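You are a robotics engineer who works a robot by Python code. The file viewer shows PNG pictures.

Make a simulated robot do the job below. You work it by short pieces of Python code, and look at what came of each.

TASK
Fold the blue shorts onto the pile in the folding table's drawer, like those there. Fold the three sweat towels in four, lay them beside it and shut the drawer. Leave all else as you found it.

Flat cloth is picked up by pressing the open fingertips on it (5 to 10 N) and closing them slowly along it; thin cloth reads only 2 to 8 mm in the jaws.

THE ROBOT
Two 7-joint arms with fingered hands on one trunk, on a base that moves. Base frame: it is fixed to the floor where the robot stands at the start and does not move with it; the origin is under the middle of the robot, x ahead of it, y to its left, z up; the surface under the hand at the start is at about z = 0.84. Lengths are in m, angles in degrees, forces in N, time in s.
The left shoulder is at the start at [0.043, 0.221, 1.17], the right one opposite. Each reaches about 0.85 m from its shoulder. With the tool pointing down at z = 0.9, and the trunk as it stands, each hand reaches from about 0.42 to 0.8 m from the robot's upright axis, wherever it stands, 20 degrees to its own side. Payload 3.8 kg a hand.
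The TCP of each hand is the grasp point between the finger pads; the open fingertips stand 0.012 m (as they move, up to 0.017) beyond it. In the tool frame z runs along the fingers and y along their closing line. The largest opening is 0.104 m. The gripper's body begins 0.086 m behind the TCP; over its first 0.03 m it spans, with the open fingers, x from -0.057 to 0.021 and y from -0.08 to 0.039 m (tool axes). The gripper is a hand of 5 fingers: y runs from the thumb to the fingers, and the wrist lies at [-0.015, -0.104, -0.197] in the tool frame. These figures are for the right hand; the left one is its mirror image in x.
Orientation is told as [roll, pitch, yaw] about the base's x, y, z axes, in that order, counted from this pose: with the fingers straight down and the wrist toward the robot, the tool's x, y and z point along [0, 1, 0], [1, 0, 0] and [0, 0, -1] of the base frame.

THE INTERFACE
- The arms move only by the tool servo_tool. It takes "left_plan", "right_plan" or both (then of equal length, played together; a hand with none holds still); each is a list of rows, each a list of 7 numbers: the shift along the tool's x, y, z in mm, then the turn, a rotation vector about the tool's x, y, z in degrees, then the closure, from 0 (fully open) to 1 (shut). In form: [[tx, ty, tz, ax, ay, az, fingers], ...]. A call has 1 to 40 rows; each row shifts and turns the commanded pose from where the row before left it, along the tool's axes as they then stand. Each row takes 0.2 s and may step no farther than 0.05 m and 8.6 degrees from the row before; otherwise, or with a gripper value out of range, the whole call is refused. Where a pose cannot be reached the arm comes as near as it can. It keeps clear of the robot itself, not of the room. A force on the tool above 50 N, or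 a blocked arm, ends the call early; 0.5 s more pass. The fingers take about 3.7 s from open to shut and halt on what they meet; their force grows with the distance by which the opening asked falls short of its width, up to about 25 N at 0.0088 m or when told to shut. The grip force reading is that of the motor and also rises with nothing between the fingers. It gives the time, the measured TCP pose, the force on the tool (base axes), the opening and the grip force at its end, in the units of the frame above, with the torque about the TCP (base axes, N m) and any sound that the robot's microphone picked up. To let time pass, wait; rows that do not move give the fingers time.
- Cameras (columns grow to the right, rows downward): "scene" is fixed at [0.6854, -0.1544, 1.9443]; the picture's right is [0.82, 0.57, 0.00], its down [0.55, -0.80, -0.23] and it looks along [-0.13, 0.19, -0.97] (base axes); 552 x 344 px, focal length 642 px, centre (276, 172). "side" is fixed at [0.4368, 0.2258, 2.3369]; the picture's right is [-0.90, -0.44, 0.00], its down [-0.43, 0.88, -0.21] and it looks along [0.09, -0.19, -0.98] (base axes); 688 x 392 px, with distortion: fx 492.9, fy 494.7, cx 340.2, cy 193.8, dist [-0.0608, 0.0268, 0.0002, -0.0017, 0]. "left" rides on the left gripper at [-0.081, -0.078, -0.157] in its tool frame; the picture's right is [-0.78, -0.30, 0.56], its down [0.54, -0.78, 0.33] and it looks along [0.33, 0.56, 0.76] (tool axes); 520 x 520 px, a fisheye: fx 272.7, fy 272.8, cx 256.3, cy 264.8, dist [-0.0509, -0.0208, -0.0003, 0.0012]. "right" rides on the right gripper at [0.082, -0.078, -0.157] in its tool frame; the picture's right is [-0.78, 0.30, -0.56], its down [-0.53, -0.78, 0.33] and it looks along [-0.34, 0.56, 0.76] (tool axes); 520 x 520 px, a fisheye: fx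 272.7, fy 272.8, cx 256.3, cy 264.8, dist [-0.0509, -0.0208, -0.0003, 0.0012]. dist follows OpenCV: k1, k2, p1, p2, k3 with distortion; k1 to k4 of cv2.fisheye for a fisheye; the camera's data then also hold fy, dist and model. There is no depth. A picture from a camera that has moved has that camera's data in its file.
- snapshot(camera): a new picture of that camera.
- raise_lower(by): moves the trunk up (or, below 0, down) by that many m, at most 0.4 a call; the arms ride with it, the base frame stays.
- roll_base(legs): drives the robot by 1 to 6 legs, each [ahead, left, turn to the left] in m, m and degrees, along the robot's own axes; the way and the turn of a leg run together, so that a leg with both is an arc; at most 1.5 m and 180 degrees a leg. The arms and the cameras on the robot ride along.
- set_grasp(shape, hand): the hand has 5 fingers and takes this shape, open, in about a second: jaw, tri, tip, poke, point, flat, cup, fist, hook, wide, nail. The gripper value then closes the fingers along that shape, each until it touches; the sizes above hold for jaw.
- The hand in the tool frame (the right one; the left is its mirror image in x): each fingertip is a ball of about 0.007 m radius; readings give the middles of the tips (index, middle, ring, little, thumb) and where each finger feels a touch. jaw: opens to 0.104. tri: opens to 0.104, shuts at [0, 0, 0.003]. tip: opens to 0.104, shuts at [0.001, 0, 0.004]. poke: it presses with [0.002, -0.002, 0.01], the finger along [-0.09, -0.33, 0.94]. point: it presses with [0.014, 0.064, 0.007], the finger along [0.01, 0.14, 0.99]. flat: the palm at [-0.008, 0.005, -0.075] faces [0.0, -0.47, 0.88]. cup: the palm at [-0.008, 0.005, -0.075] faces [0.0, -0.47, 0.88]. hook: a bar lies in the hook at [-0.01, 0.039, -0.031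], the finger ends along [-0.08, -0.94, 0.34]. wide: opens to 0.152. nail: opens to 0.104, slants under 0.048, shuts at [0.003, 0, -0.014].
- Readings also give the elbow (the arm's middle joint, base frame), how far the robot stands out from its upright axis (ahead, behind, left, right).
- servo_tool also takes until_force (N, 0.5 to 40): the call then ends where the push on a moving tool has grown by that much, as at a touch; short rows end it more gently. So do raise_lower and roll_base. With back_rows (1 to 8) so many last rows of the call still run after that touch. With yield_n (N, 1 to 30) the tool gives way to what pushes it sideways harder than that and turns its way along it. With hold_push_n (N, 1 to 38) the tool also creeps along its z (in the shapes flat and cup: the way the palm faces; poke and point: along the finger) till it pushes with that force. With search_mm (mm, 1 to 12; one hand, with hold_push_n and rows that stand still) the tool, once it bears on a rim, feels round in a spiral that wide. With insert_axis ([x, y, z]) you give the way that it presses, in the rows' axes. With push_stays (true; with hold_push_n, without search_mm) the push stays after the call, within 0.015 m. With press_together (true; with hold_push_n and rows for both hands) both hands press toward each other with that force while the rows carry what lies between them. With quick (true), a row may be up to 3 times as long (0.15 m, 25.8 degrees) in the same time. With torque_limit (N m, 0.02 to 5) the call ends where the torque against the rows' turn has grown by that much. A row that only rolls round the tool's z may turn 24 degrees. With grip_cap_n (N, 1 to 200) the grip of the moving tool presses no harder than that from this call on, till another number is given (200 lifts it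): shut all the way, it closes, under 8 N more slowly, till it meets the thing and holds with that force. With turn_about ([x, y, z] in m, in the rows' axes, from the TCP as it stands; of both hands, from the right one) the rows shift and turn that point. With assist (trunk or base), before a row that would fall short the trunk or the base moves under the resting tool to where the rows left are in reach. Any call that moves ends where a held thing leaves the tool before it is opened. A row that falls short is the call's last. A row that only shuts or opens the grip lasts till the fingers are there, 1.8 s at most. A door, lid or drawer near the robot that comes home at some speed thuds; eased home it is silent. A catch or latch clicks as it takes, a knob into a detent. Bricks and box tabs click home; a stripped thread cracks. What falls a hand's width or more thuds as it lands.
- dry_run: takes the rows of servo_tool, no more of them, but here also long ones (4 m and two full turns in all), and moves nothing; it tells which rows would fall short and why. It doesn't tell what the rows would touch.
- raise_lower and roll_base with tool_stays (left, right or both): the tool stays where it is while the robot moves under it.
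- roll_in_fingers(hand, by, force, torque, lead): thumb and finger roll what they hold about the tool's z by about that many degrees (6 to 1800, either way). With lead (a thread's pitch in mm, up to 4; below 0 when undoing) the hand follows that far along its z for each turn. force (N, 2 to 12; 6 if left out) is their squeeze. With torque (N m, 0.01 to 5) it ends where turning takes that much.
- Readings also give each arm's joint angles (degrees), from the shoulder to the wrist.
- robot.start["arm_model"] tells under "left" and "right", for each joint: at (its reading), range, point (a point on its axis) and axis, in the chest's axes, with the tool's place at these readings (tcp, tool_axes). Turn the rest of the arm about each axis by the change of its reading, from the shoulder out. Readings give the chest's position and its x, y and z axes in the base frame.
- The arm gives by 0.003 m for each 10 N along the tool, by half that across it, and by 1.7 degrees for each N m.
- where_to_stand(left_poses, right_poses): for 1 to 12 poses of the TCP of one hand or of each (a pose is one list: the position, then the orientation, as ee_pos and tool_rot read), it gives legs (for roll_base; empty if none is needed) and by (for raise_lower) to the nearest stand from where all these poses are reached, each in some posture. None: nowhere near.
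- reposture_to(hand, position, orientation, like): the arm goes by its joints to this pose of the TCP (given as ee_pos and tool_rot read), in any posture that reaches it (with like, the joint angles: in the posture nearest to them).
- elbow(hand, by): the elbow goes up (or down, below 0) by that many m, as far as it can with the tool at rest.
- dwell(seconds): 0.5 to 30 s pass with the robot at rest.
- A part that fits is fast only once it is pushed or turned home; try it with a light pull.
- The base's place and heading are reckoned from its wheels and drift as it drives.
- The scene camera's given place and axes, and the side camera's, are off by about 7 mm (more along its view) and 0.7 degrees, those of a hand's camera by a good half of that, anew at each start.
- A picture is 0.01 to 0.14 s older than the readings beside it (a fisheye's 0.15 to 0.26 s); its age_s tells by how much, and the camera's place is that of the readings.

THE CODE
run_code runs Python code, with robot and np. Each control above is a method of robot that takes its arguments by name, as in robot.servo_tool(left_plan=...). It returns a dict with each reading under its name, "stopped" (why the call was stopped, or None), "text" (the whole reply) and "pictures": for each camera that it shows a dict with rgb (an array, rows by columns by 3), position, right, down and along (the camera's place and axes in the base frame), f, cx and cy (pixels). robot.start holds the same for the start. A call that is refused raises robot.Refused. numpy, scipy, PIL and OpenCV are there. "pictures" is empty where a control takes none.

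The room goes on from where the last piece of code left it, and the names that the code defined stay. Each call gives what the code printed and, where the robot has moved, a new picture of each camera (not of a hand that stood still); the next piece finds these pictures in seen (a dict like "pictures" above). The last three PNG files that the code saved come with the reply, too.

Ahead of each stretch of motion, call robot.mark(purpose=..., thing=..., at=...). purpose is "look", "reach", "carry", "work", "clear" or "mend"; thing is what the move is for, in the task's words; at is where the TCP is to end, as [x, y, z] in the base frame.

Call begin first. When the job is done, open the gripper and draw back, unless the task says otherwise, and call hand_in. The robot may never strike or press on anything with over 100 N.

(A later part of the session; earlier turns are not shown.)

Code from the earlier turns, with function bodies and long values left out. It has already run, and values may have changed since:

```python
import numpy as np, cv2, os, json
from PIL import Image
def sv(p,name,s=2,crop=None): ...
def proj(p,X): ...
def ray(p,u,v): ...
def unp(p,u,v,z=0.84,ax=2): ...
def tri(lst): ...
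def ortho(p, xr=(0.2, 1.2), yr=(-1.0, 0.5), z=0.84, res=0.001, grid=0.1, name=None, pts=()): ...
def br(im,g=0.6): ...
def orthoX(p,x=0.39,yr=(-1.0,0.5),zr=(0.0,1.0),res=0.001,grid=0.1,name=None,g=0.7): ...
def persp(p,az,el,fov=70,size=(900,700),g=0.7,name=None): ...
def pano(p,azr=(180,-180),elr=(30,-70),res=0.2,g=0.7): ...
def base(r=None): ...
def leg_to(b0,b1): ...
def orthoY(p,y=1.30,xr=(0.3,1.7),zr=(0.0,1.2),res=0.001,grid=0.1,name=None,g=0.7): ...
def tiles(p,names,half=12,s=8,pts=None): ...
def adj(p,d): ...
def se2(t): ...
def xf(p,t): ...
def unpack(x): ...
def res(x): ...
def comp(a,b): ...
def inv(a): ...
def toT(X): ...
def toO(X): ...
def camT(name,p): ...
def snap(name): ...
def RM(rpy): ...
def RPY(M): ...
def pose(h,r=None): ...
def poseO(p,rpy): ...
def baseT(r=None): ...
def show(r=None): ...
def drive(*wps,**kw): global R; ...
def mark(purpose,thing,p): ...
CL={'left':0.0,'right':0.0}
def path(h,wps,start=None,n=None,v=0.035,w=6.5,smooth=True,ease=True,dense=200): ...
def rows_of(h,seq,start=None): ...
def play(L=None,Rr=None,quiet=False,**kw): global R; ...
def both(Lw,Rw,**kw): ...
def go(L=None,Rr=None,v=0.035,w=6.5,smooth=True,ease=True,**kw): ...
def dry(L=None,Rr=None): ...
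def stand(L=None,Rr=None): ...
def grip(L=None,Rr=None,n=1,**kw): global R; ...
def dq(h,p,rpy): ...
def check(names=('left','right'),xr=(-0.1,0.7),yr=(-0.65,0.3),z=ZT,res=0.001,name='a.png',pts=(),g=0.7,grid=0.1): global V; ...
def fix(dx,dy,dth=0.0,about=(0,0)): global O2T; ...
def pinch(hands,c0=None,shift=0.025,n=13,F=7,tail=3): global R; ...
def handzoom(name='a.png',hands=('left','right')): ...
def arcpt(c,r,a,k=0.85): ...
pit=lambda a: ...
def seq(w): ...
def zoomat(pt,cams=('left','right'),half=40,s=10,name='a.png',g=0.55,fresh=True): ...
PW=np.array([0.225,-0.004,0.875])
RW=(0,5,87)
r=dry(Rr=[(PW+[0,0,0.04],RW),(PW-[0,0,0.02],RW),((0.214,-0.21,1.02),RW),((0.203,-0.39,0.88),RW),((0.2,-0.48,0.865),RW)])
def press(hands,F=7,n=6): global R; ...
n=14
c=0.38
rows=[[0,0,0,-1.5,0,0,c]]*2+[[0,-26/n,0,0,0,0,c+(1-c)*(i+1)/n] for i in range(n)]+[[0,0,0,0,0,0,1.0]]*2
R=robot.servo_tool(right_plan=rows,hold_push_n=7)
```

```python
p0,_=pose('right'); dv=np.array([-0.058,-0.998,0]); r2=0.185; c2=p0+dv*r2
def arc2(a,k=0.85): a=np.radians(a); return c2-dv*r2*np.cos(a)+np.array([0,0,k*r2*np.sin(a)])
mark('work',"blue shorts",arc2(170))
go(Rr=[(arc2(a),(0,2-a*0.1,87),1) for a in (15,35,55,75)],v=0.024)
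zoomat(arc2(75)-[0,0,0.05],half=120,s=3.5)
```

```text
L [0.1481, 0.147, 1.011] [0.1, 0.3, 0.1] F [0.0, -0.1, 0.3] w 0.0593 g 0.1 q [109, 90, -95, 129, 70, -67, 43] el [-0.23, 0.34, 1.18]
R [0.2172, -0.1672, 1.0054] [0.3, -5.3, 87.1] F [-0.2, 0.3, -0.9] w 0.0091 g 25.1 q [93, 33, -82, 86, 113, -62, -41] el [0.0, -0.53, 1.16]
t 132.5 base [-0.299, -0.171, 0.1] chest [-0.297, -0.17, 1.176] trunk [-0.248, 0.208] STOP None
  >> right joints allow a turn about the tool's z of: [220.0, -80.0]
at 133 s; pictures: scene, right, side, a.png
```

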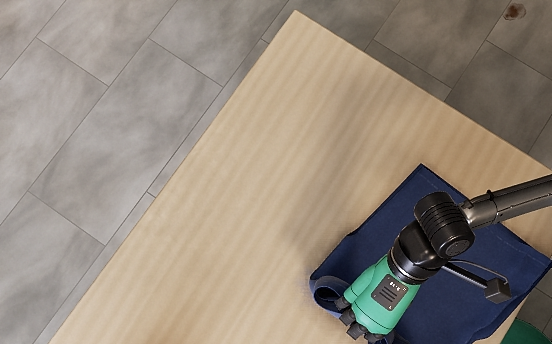

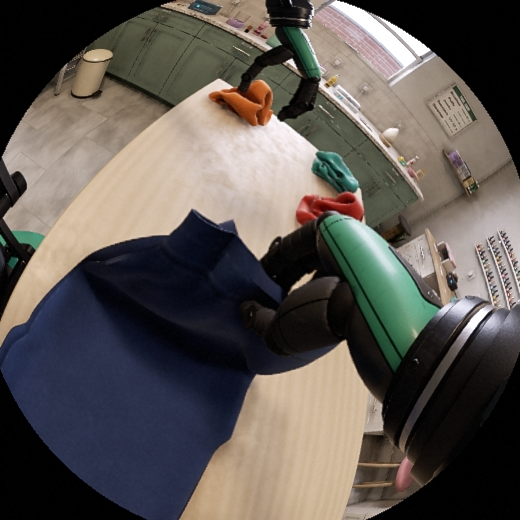

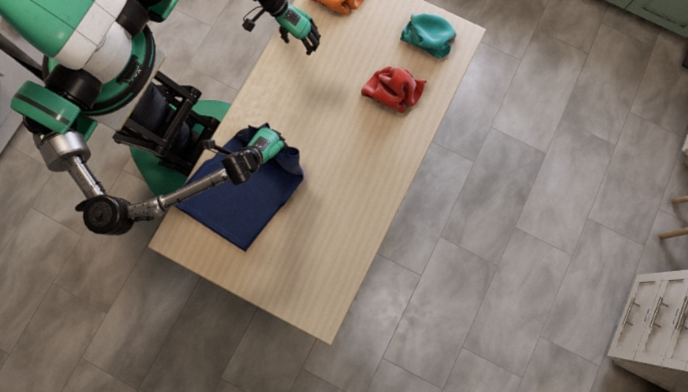

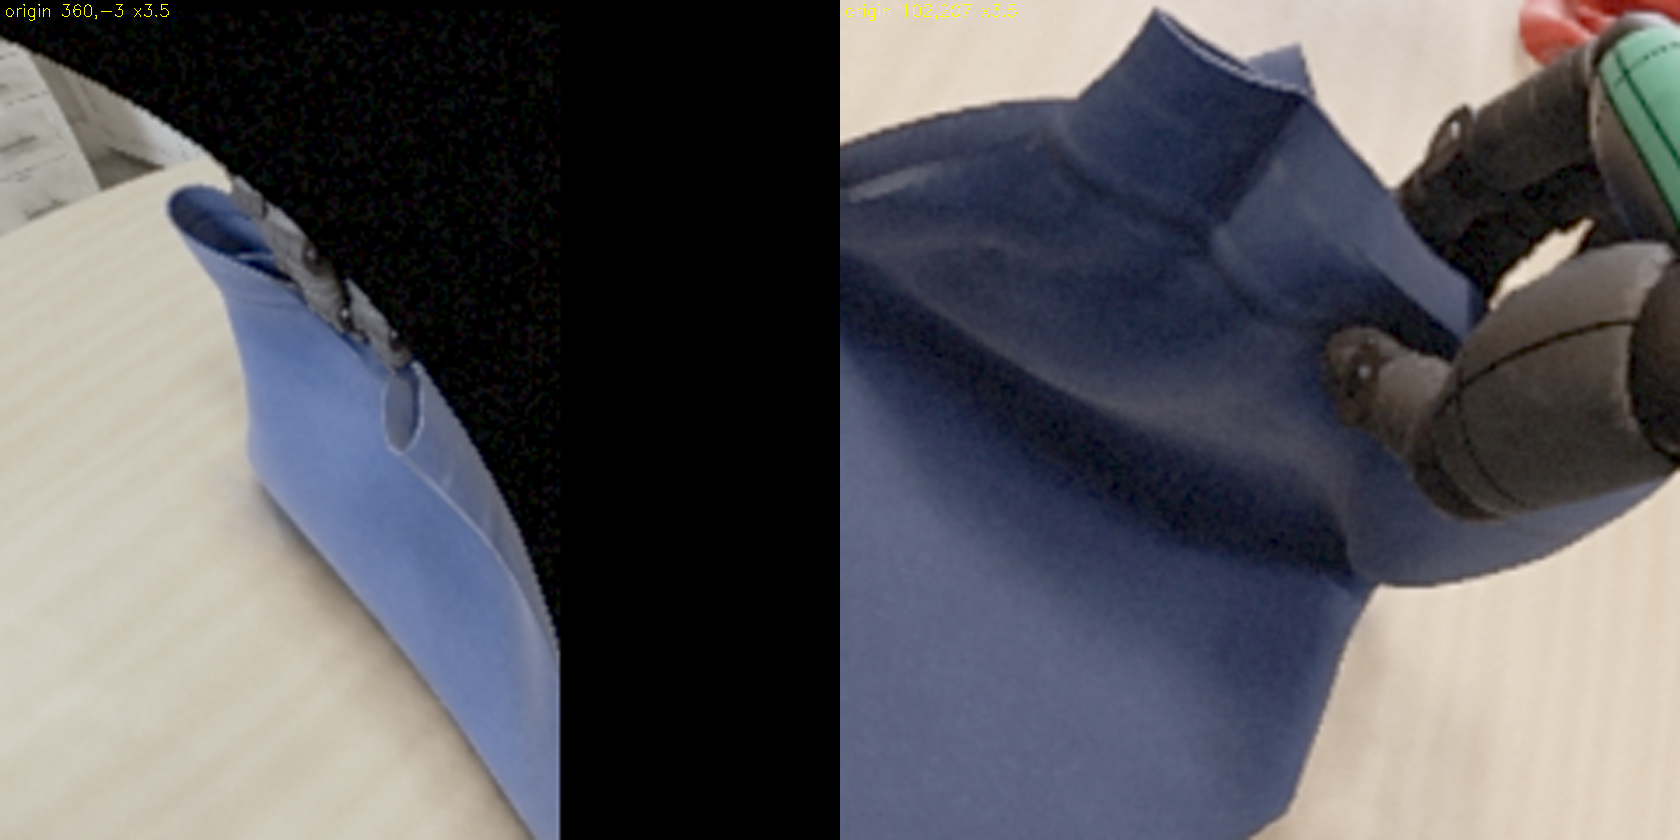

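```python
go(Rr=[(arc2(100,0.9),(0,-14,87),1),(arc2(125,0.9),(0,-25,87),1),(arc2(150,0.9)+[0,-0.008,0],(0,-34,87),1),(np.array([0.202,-0.405,0.897]),(0,-38,87),1)],v=0.024)
check(('scene','side','left','right'),z=0.855,xr=(-0.1,0.45),yr=(-0.6,-0.05),res=0.0008,grid=0.05)
```

```text
L [0.1481, 0.1469, 1.011] [0.1, 0.3, 0.1] F [0.0, 0.0, 0.1] w 0.0593 g 0.1 q [109, 90, -95, 129, 70, -67, 43] el [-0.23, 0.34, 1.17]
R [0.2025, -0.4057, 0.8976] [0.2, -37.7, 86.8] F [-1.1, 1.5, -0.6] w 0.008 g 25.2 q [55, 57, -58, 69, 148, -77, -98] el [-0.11, -0.62, 1.06]
t 136.4 base [-0.299, -0.171, -0.0] chest [-0.297, -0.17, 1.176] trunk [-0.248, 0.208] STOP None
  >> right joints allow a turn about the tool's z of: [60.0, -90.0]
at 137 s; pictures: scene, right, side, a.png
```

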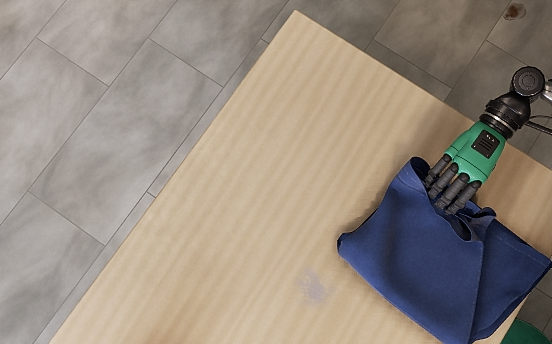

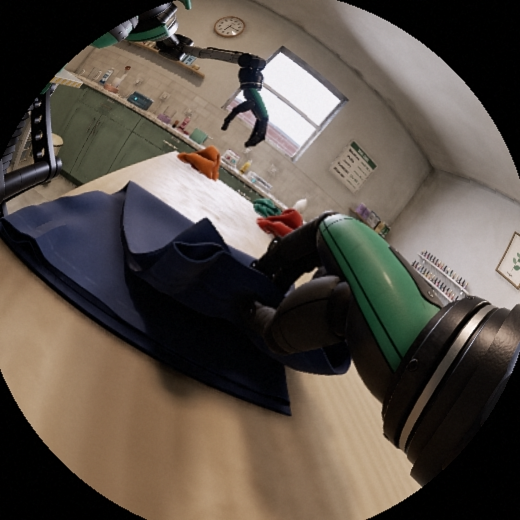

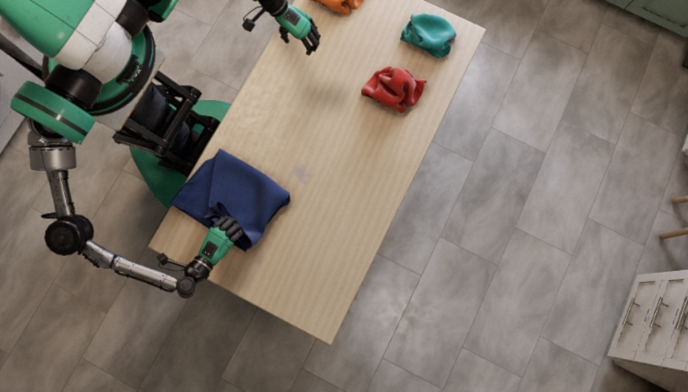

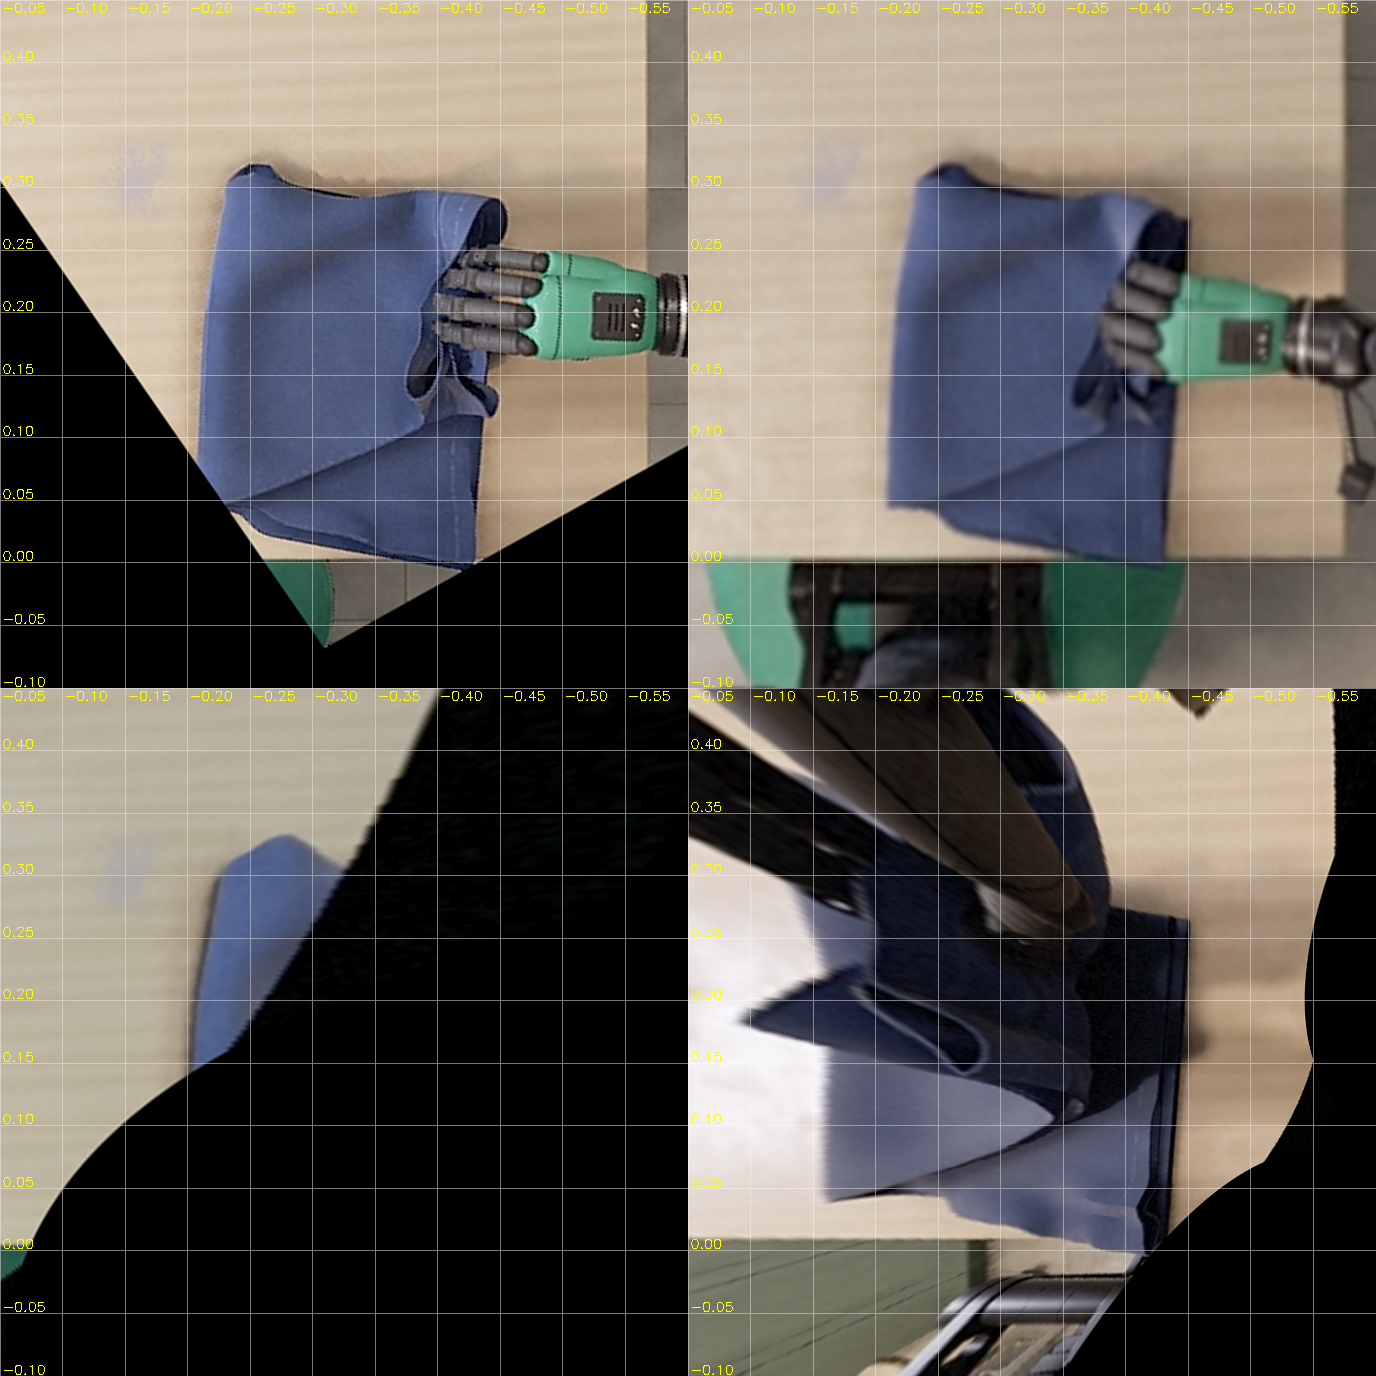

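```python
mark('clear',"blue shorts",[0.196,-0.525,0.885])
w=[((0.202-0.002*i/8,-0.405-0.037*i/8,0.897-0.015*i/8),(0,-38+33*i/8,87),1-0.5*i/8) for i in range(1,9)]
w+=[((0.2-0.004*i/7,-0.442-0.075*i/7,0.882-0.005*min(1,i/2)),(0,-5+8*min(1,i/3),87),0.5) for i in range(1,8)]
w+=[((0.195,-0.53,0.89),(0,3,85),0.5),((0.19,-0.535,0.915),(0,2,80),0.5),((0.185,-0.53,0.945),(0,0,75),0.5),((0.18,-0.525,0.965),(0,0,72),0.5)]
play(None,seq(w))
check(('scene','side','left','right'),z=0.855,xr=(-0.1,0.45),yr=(-0.6,-0.05),res=0.0008,grid=0.05)
```

```text
L [0.148, 0.1471, 1.0109] [0.1, 0.3, 0.1] F [0.0, 0.0, 0.0] w 0.0593 g 0.1 q [109, 90, -95, 128, 70, -67, 43] el [-0.23, 0.34, 1.18]
R [0.179, -0.5244, 0.9651] [-0.1, -0.2, 72.3] F [-0.0, 0.2, -0.1] w 0.0509 g 0.1 q [72, 76, -62, 90, 117, -76, -63] el [-0.17, -0.67, 1.14]
t 140.9 base [-0.299, -0.171, 0.1] chest [-0.297, -0.17, 1.176] trunk [-0.248, 0.208] STOP None
  >> right joints allow a turn about the tool's z of: [210.0, -120.0]
at 141 s; pictures: scene, right, side, a.png
```

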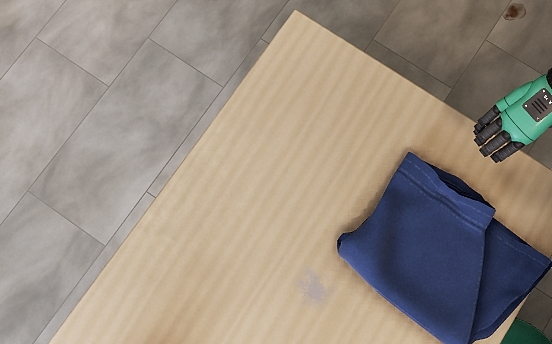

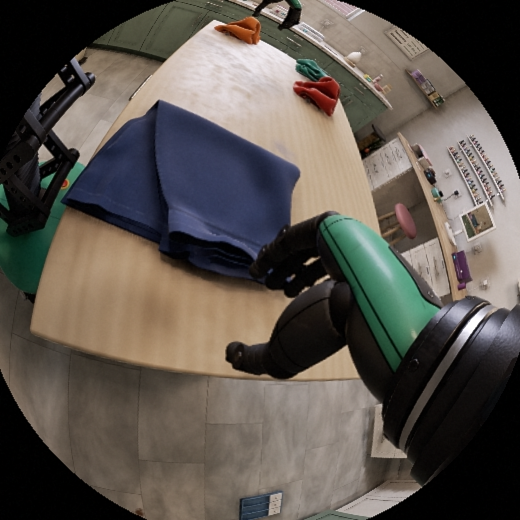

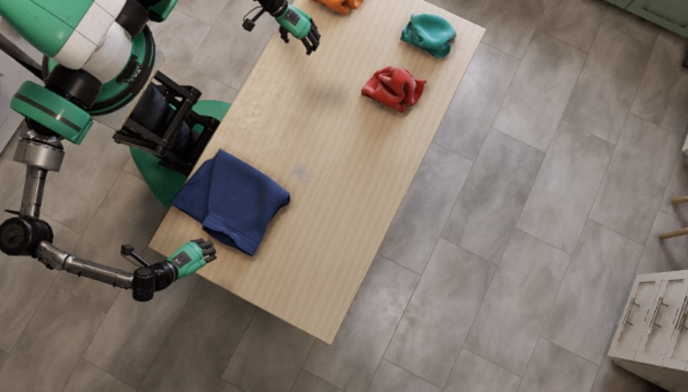

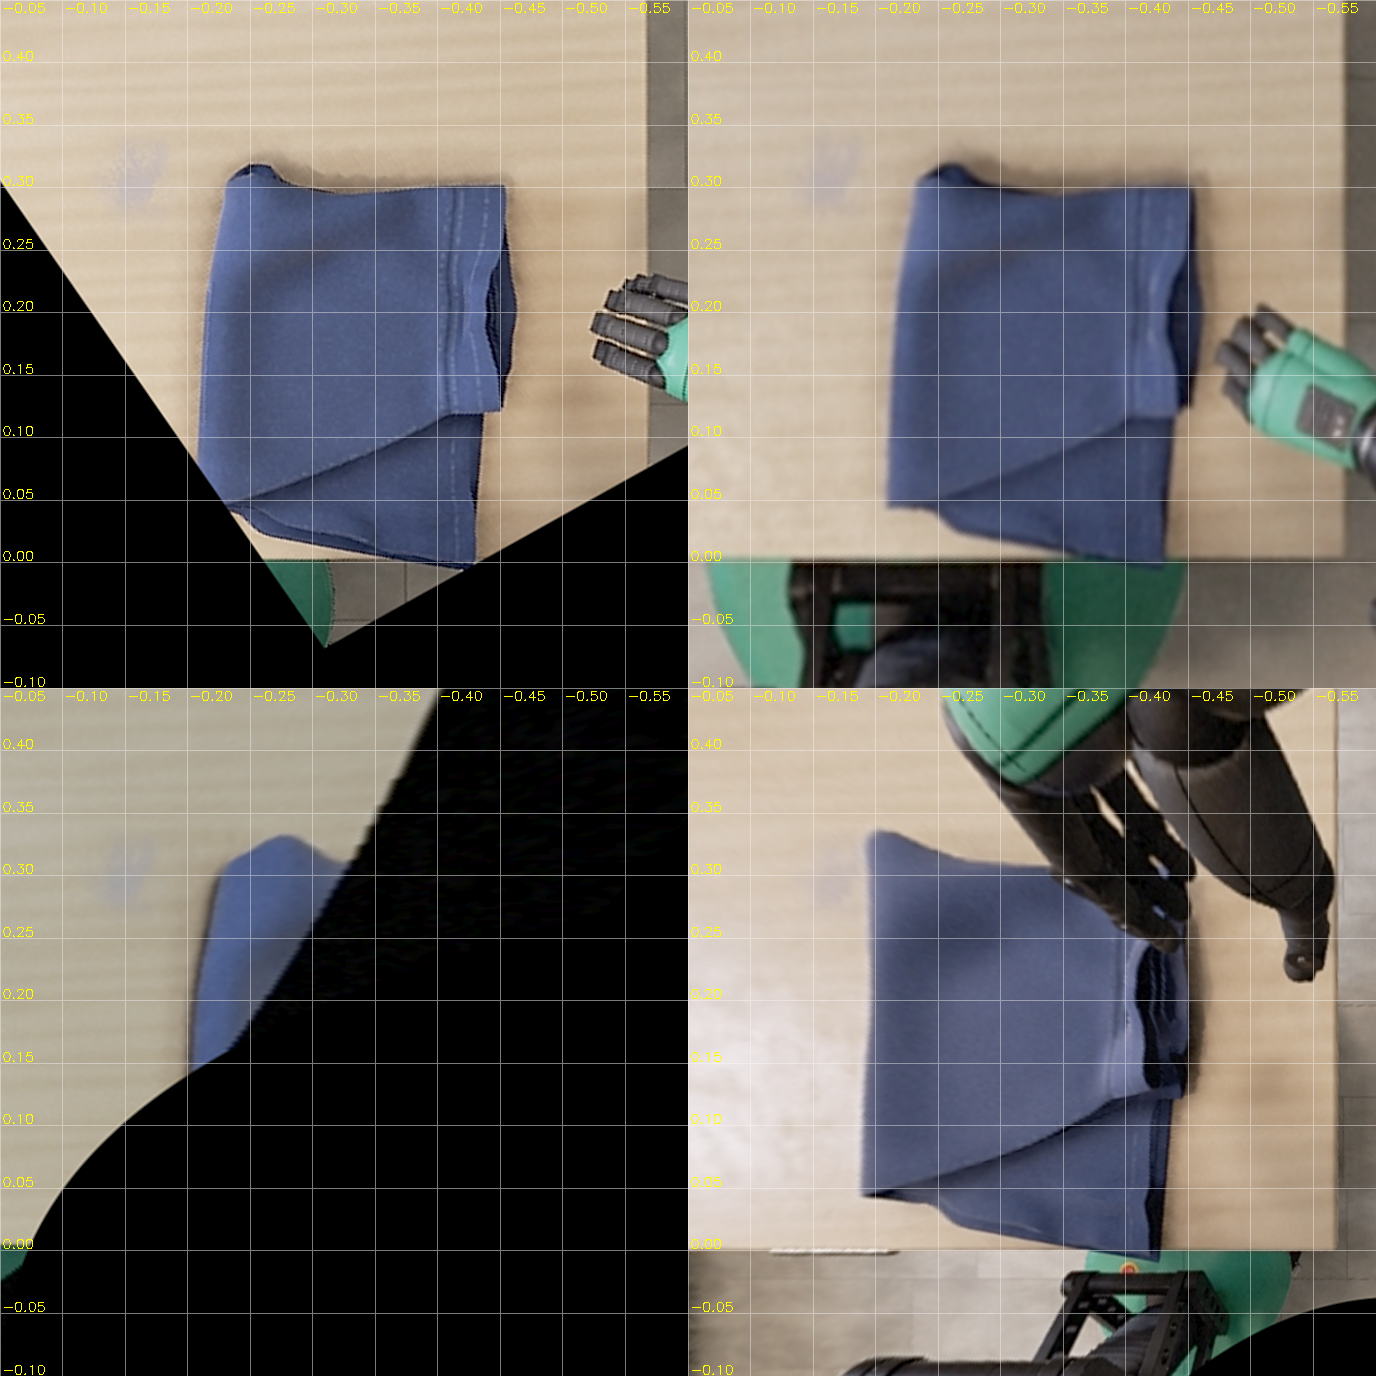

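```python
C0=np.array([0.185,-0.33,0.885]); C1=np.array([0.068,0.022,0.885])
r=dry(Rr=[((0.18,-0.43,0.96),(0,0,30)),(C0,(0,0,-5)),((C0+C1)/2,(0,0,41)),(C1,(0,0,88))])
if 'every row' in r['text']:
    mark('reach',"folded shorts",C0-[0,0,0.012])
    go(Rr=[((0.183,-0.42,0.96),(0,0,25),0.15),(C0+[0,0,0.03],(0,0,-5),0.0),(C0-[0,0,0.005],(0,0,-5),0.0)],quiet=True)
    press(['right'],F=4,n=6)
    p,M=pose('right'); zc=p[2]; C0[2]=C1[2]=zc
    mark('carry',"folded shorts",C1)
    go(Rr=[(C0+0.2*(C1-C0),(0,0,-5+0.2*93),0.0)],v=0.012,w=3.5,hold_push_n=4)
    check(('scene','side','left','right'),z=0.855,xr=(-0.1,0.45),yr=(-0.55,0.0),res=0.0008,grid=0.05)
```

```text
every row is in reach
right fingertips at the last pose, as now bent (base frame): [[0.945, -0.286, 0.881], [0.928, -0.284, 0.881], [0.911, -0.284, 0.884], [0.896, -0.285, 0.897], [0.944, -0.218, 0.882]]
L [0.148, 0.147, 1.011] [0.1, 0.3, 0.1] F [0.1, 0.0, 0.1] w 0.0593 g 0.1 q [109, 90, -95, 129, 70, -67, 43] el [-0.23, 0.34, 1.17]
R [0.186, -0.3306, 0.8687] [0.0, 0.0, -5.0] F [-0.3, -0.1, 0.2] w 0.1034 g 0.1 q [67, 56, -77, 121, 35, -76, 73] el [-0.09, -0.62, 1.09]
t 146.1 base [-0.299, -0.171, -0.0] chest [-0.297, -0.17, 1.176] trunk [-0.248, 0.208] STOP None
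  >> left_mean force: [-0.1, 0.02, 0.16] | right_mean force: [-0.08, 0.07, -0.24] | right joints allow a turn about the tool's z of: [110.0, -220.0]
L [0.1479, 0.1468, 1.0111] [0.1, 0.3, 0.1] F [0.1, -0.1, 0.2] w 0.0593 g 0.0 q [109, 90, -95, 129, 70, -67, 43] el [-0.23, 0.34, 1.17]
R [0.1627, -0.26, 0.8623] [-0.2, -0.5, 13.1] F [1.2, -2.1, 3.5] w 0.0939 g 0.1 q [67, 50, -79, 122, 35, -71, 63] el [-0.07, -0.6, 1.07]
t 148.5 base [-0.299, -0.171, -0.0] chest [-0.297, -0.171, 1.176] trunk [-0.248, 0.208] STOP None
  >> right joints allow a turn about the tool's z of: [110.0, -220.0]
at 149 s; pictures: scene, right, side, a.png
```

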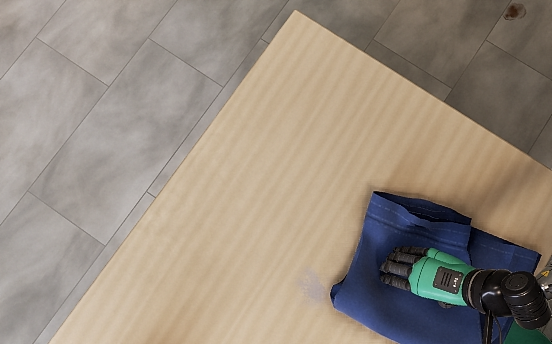

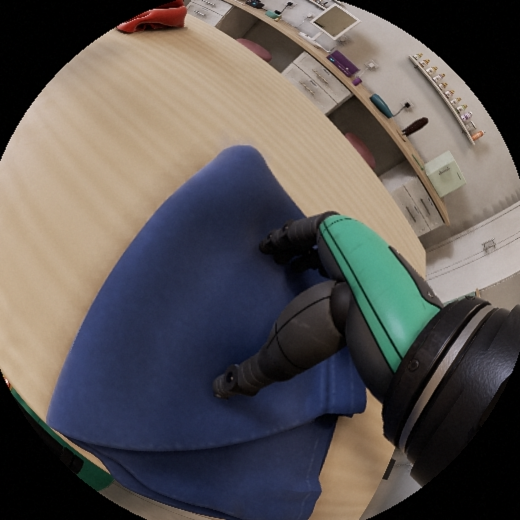

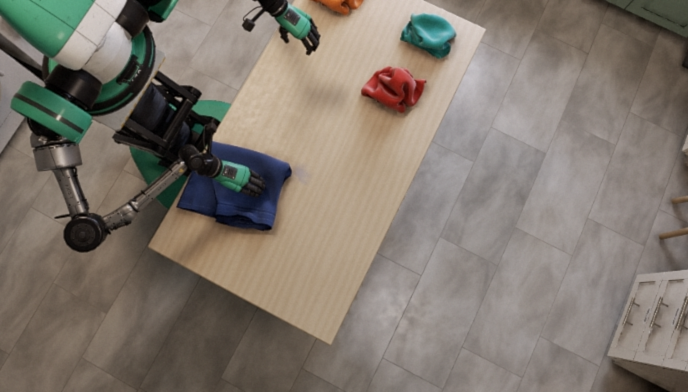

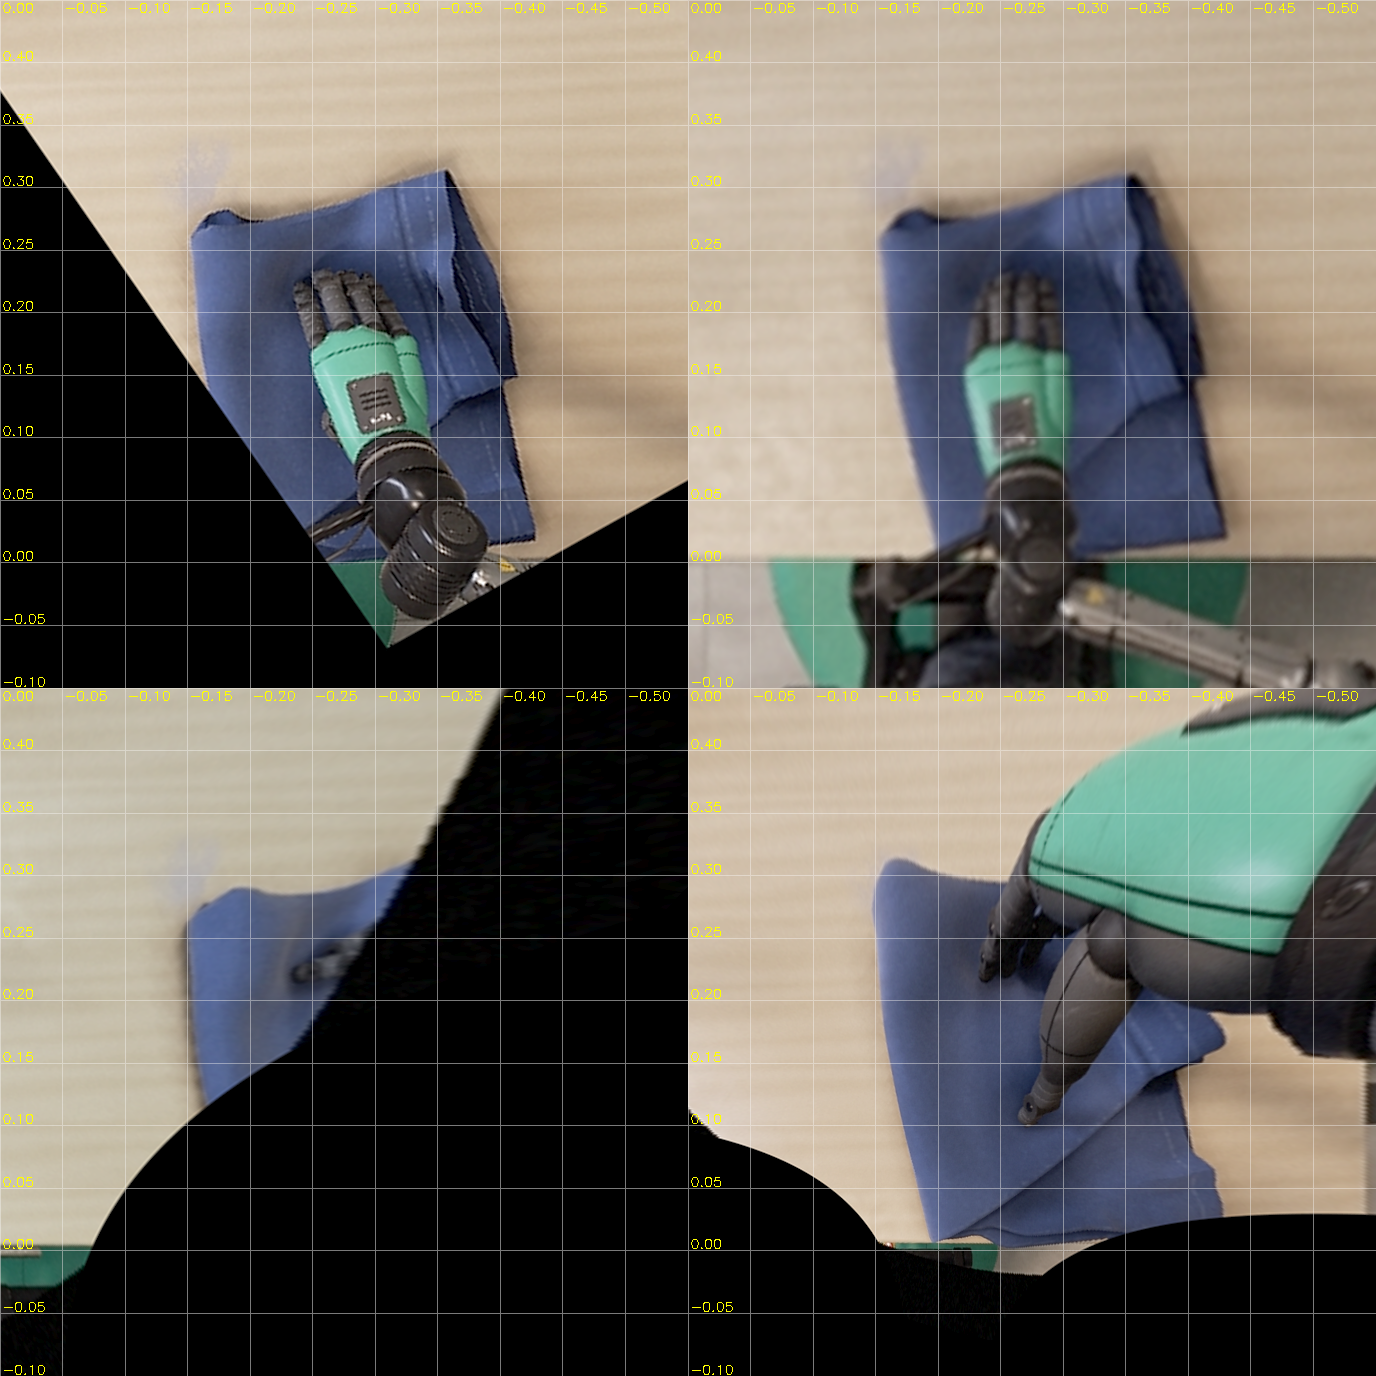

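```python
def bundle_view(name='a.png',cams=('side','right'),half=0.22,res=0.0007,z=0.857,ref=None):
    # ortho view centred on the right hand, turned with it
    p,M=pose('right'); yaw=np.radians(RPY(M)[2]); ims=[]
    for c in cams:
        pc=snap(c); g=np.arange(half,-half,-res); A,B=np.meshgrid(g,g,indexing='ij')
        X=np.stack([p[0]+A*np.cos(yaw)-B*np.sin(yaw),p[1]+A*np.sin(yaw)+B*np.cos(yaw),np.full_like(A,z)],-1)
        uv=proj(pc,X).astype(np.float32); ims.append(br(cv2.remap(pc['rgb'],uv[...,0],uv[...,1],cv2.INTER_CUBIC),0.6))
    return np.hstack(ims)
b1=bundle_view()
p,M=pose('right'); C0[2]=C1[2]=p[2]
go(Rr=[(C0+0.5*(C1-C0),(0,0,-5+0.5*93),0.0)],v=0.014,w=4,hold_push_n=3)
b2=bundle_view(); Image.fromarray(np.vstack([b1,b2])).save('a.png')
```

```text
L [0.1479, 0.1467, 1.0112] [0.1, 0.3, 0.1] F [0.1, 0.0, 0.1] w 0.0593 g 0.0 q [109, 90, -95, 129, 70, -67, 43] el [-0.23, 0.34, 1.17]
R [0.1262, -0.1541, 0.8642] [0.1, 0.3, 41.6] F [1.1, -1.6, 2.6] w 0.0889 g 0.1 q [69, 38, -81, 118, 44, -63, 42] el [-0.04, -0.55, 1.06]
t 154.2 base [-0.299, -0.171, -0.0] chest [-0.297, -0.171, 1.176] trunk [-0.248, 0.208] STOP None
  >> right joints allow a turn about the tool's z of: [130.0, -200.0]
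at 155 s; pictures: scene, right, side, a.png
```

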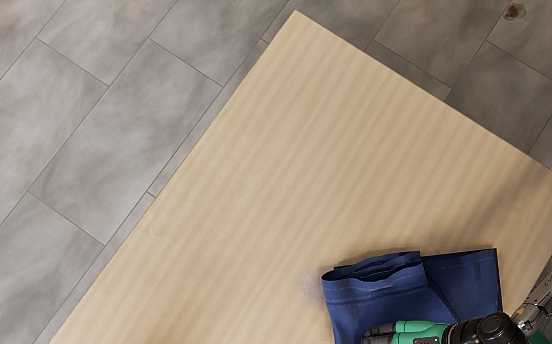

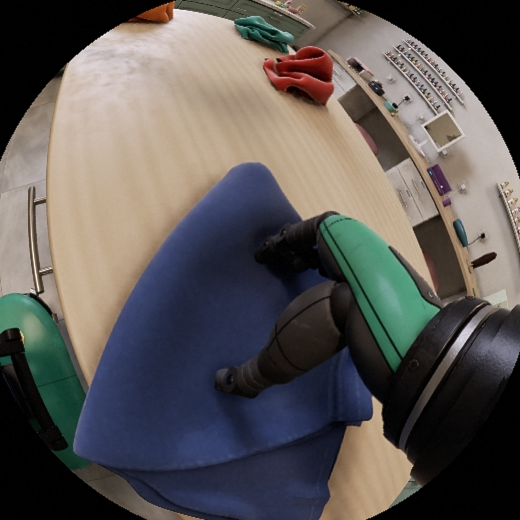

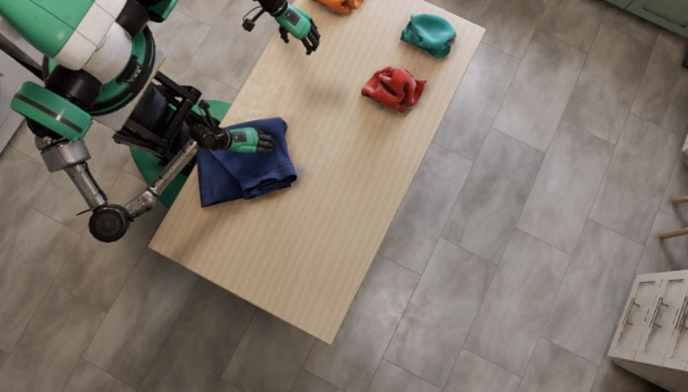

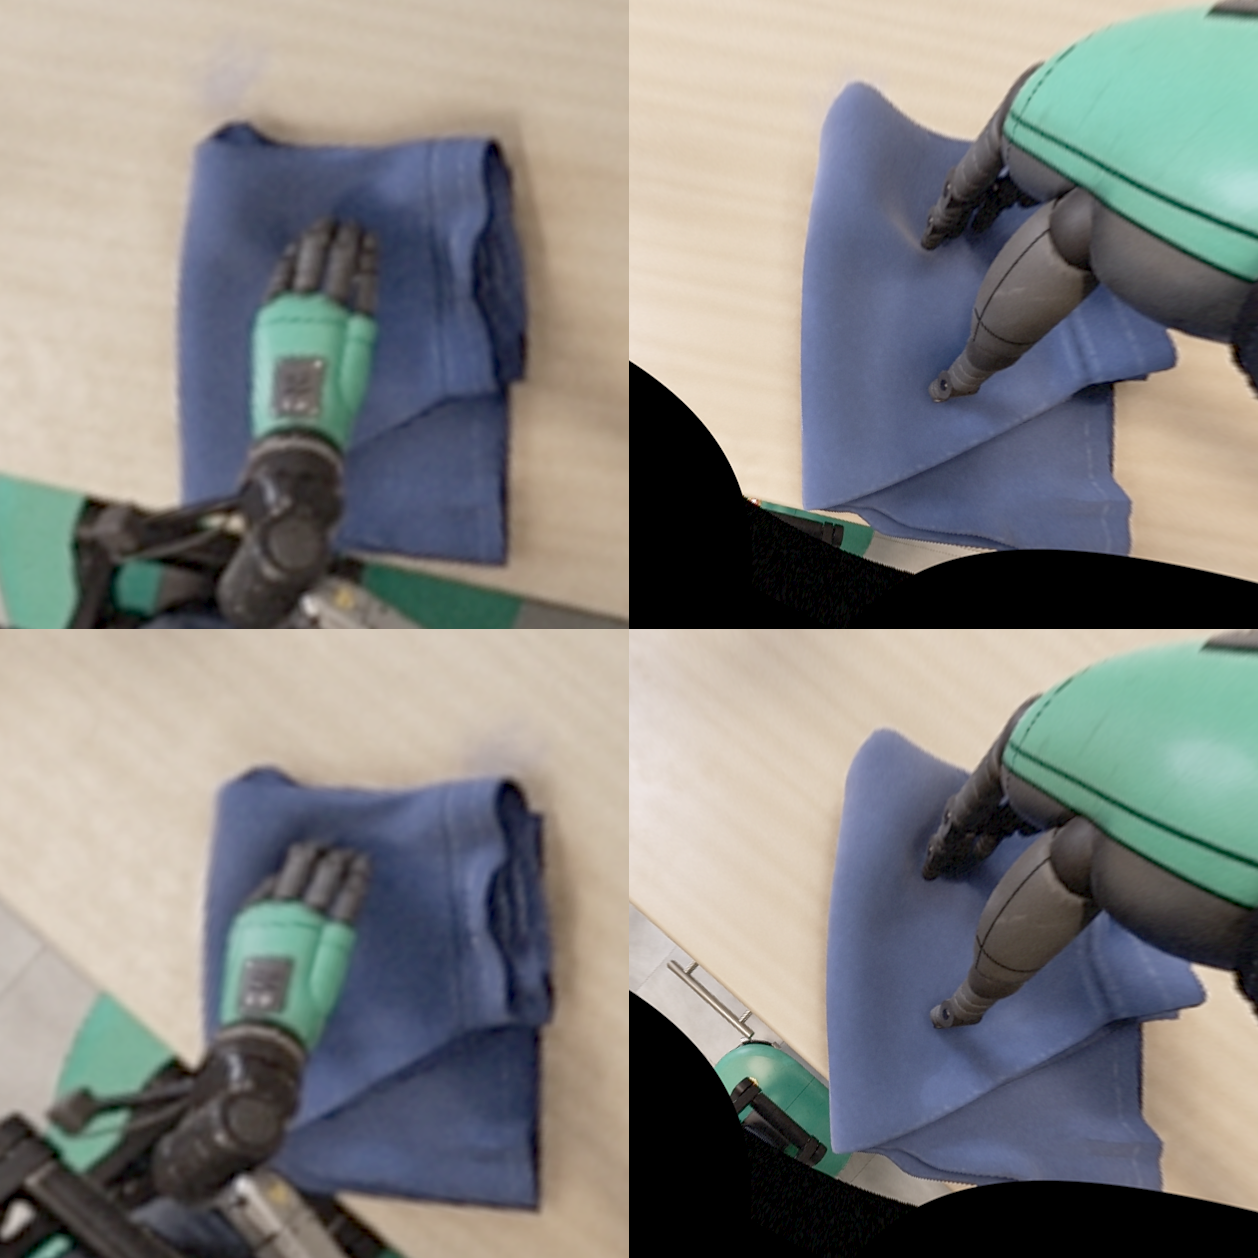

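```python
p,M=pose('right')
go(Rr=[((0.075,-0.04,p[2]),(0,0,72),0.0),((0.045,0.02,p[2]),(0,0,88),0.0)],v=0.016,w=4.5,hold_push_n=3.5)
check(('side','left','right'),z=0.857,xr=(-0.15,0.3),yr=(-0.25,0.25),res=0.0008,grid=0.05)
```

```text
L [0.1479, 0.1466, 1.0112] [0.1, 0.3, 0.1] F [0.2, -0.1, 0.2] w 0.0593 g 0.0 q [109, 90, -95, 129, 70, -67, 43] el [-0.23, 0.34, 1.17]
R [0.0444, 0.0208, 0.8633] [0.2, -0.3, 88.0] F [1.4, -1.3, 3.4] w 0.0916 g 0.1 q [72, 10, -86, 98, 68, -56, -2] el [0.01, -0.41, 1.05]
t 159.9 base [-0.299, -0.171, 0.1] chest [-0.297, -0.171, 1.176] trunk [-0.248, 0.208] STOP None
  >> right joints allow a turn about the tool's z of: [130.0, -90.0]
at 160 s; pictures: scene, right, side, a.png
```

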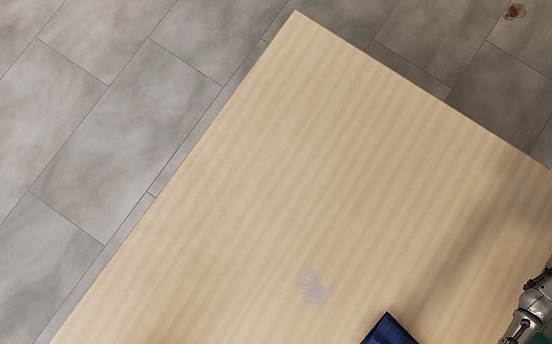

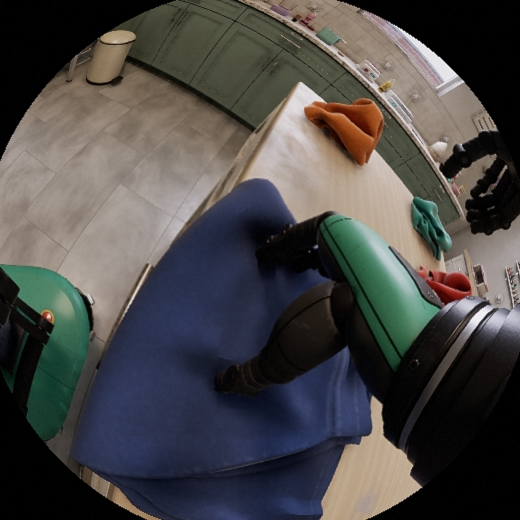

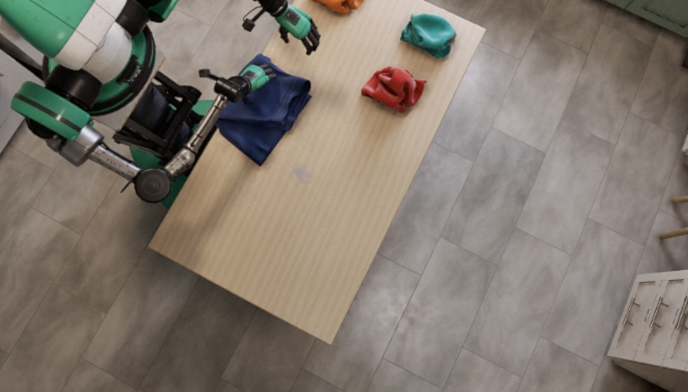

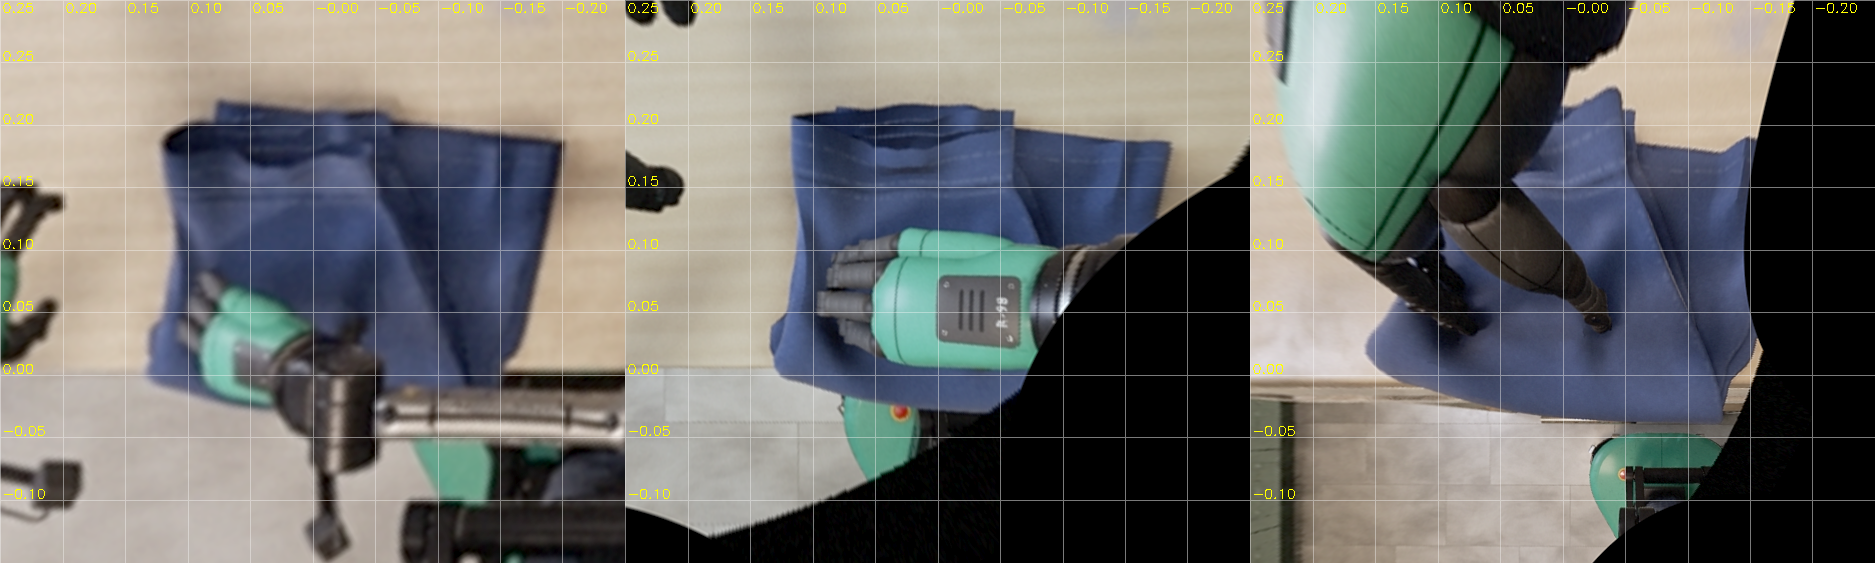

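```python
p,M=pose('right')
go(Rr=[((0.022,0.034,p[2]),(0,0,96),0.0)],v=0.008,w=2.5,hold_push_n=3.5,quiet=True)
mark('clear',"folded shorts",[0.05,-0.27,1.0])
go(L=[((0.13,0.14,1.0),(0,0,0),0.45)],Rr=[((0.022,0.03,0.90),(0,0,94),0.0),((0.03,-0.08,0.97),(0,0,55),0.2),((0.10,-0.27,1.0),(0,0,10),0.45)])
check(('side','left','right'),z=0.857,xr=(-0.15,0.3),yr=(-0.25,0.25),res=0.0008,grid=0.05)
```

```text
L [0.1303, 0.1399, 1.0006] [-0.3, 0.0, 0.1] F [0.0, 0.0, 0.0] w 0.0574 g 0.1 q [107, 93, -95, 133, 68, -66, 45] el [-0.24, 0.34, 1.17]
R [0.1013, -0.2697, 0.9998] [-0.3, 0.1, 10.4] F [0.1, -0.2, -0.1] w 0.0581 g 0.1 q [78, 55, -67, 139, 54, -90, 67] el [-0.07, -0.61, 1.12]
t 168.9 base [-0.299, -0.171, 0.1] chest [-0.297, -0.17, 1.176] trunk [-0.248, 0.208] STOP None
  >> left joints allow a turn about the tool's z of: [210.0, -130.0] | right joints allow a turn about the tool's z of: [130.0, -230.0]
at 169 s; pictures: scene, right, left, side, a.png
```

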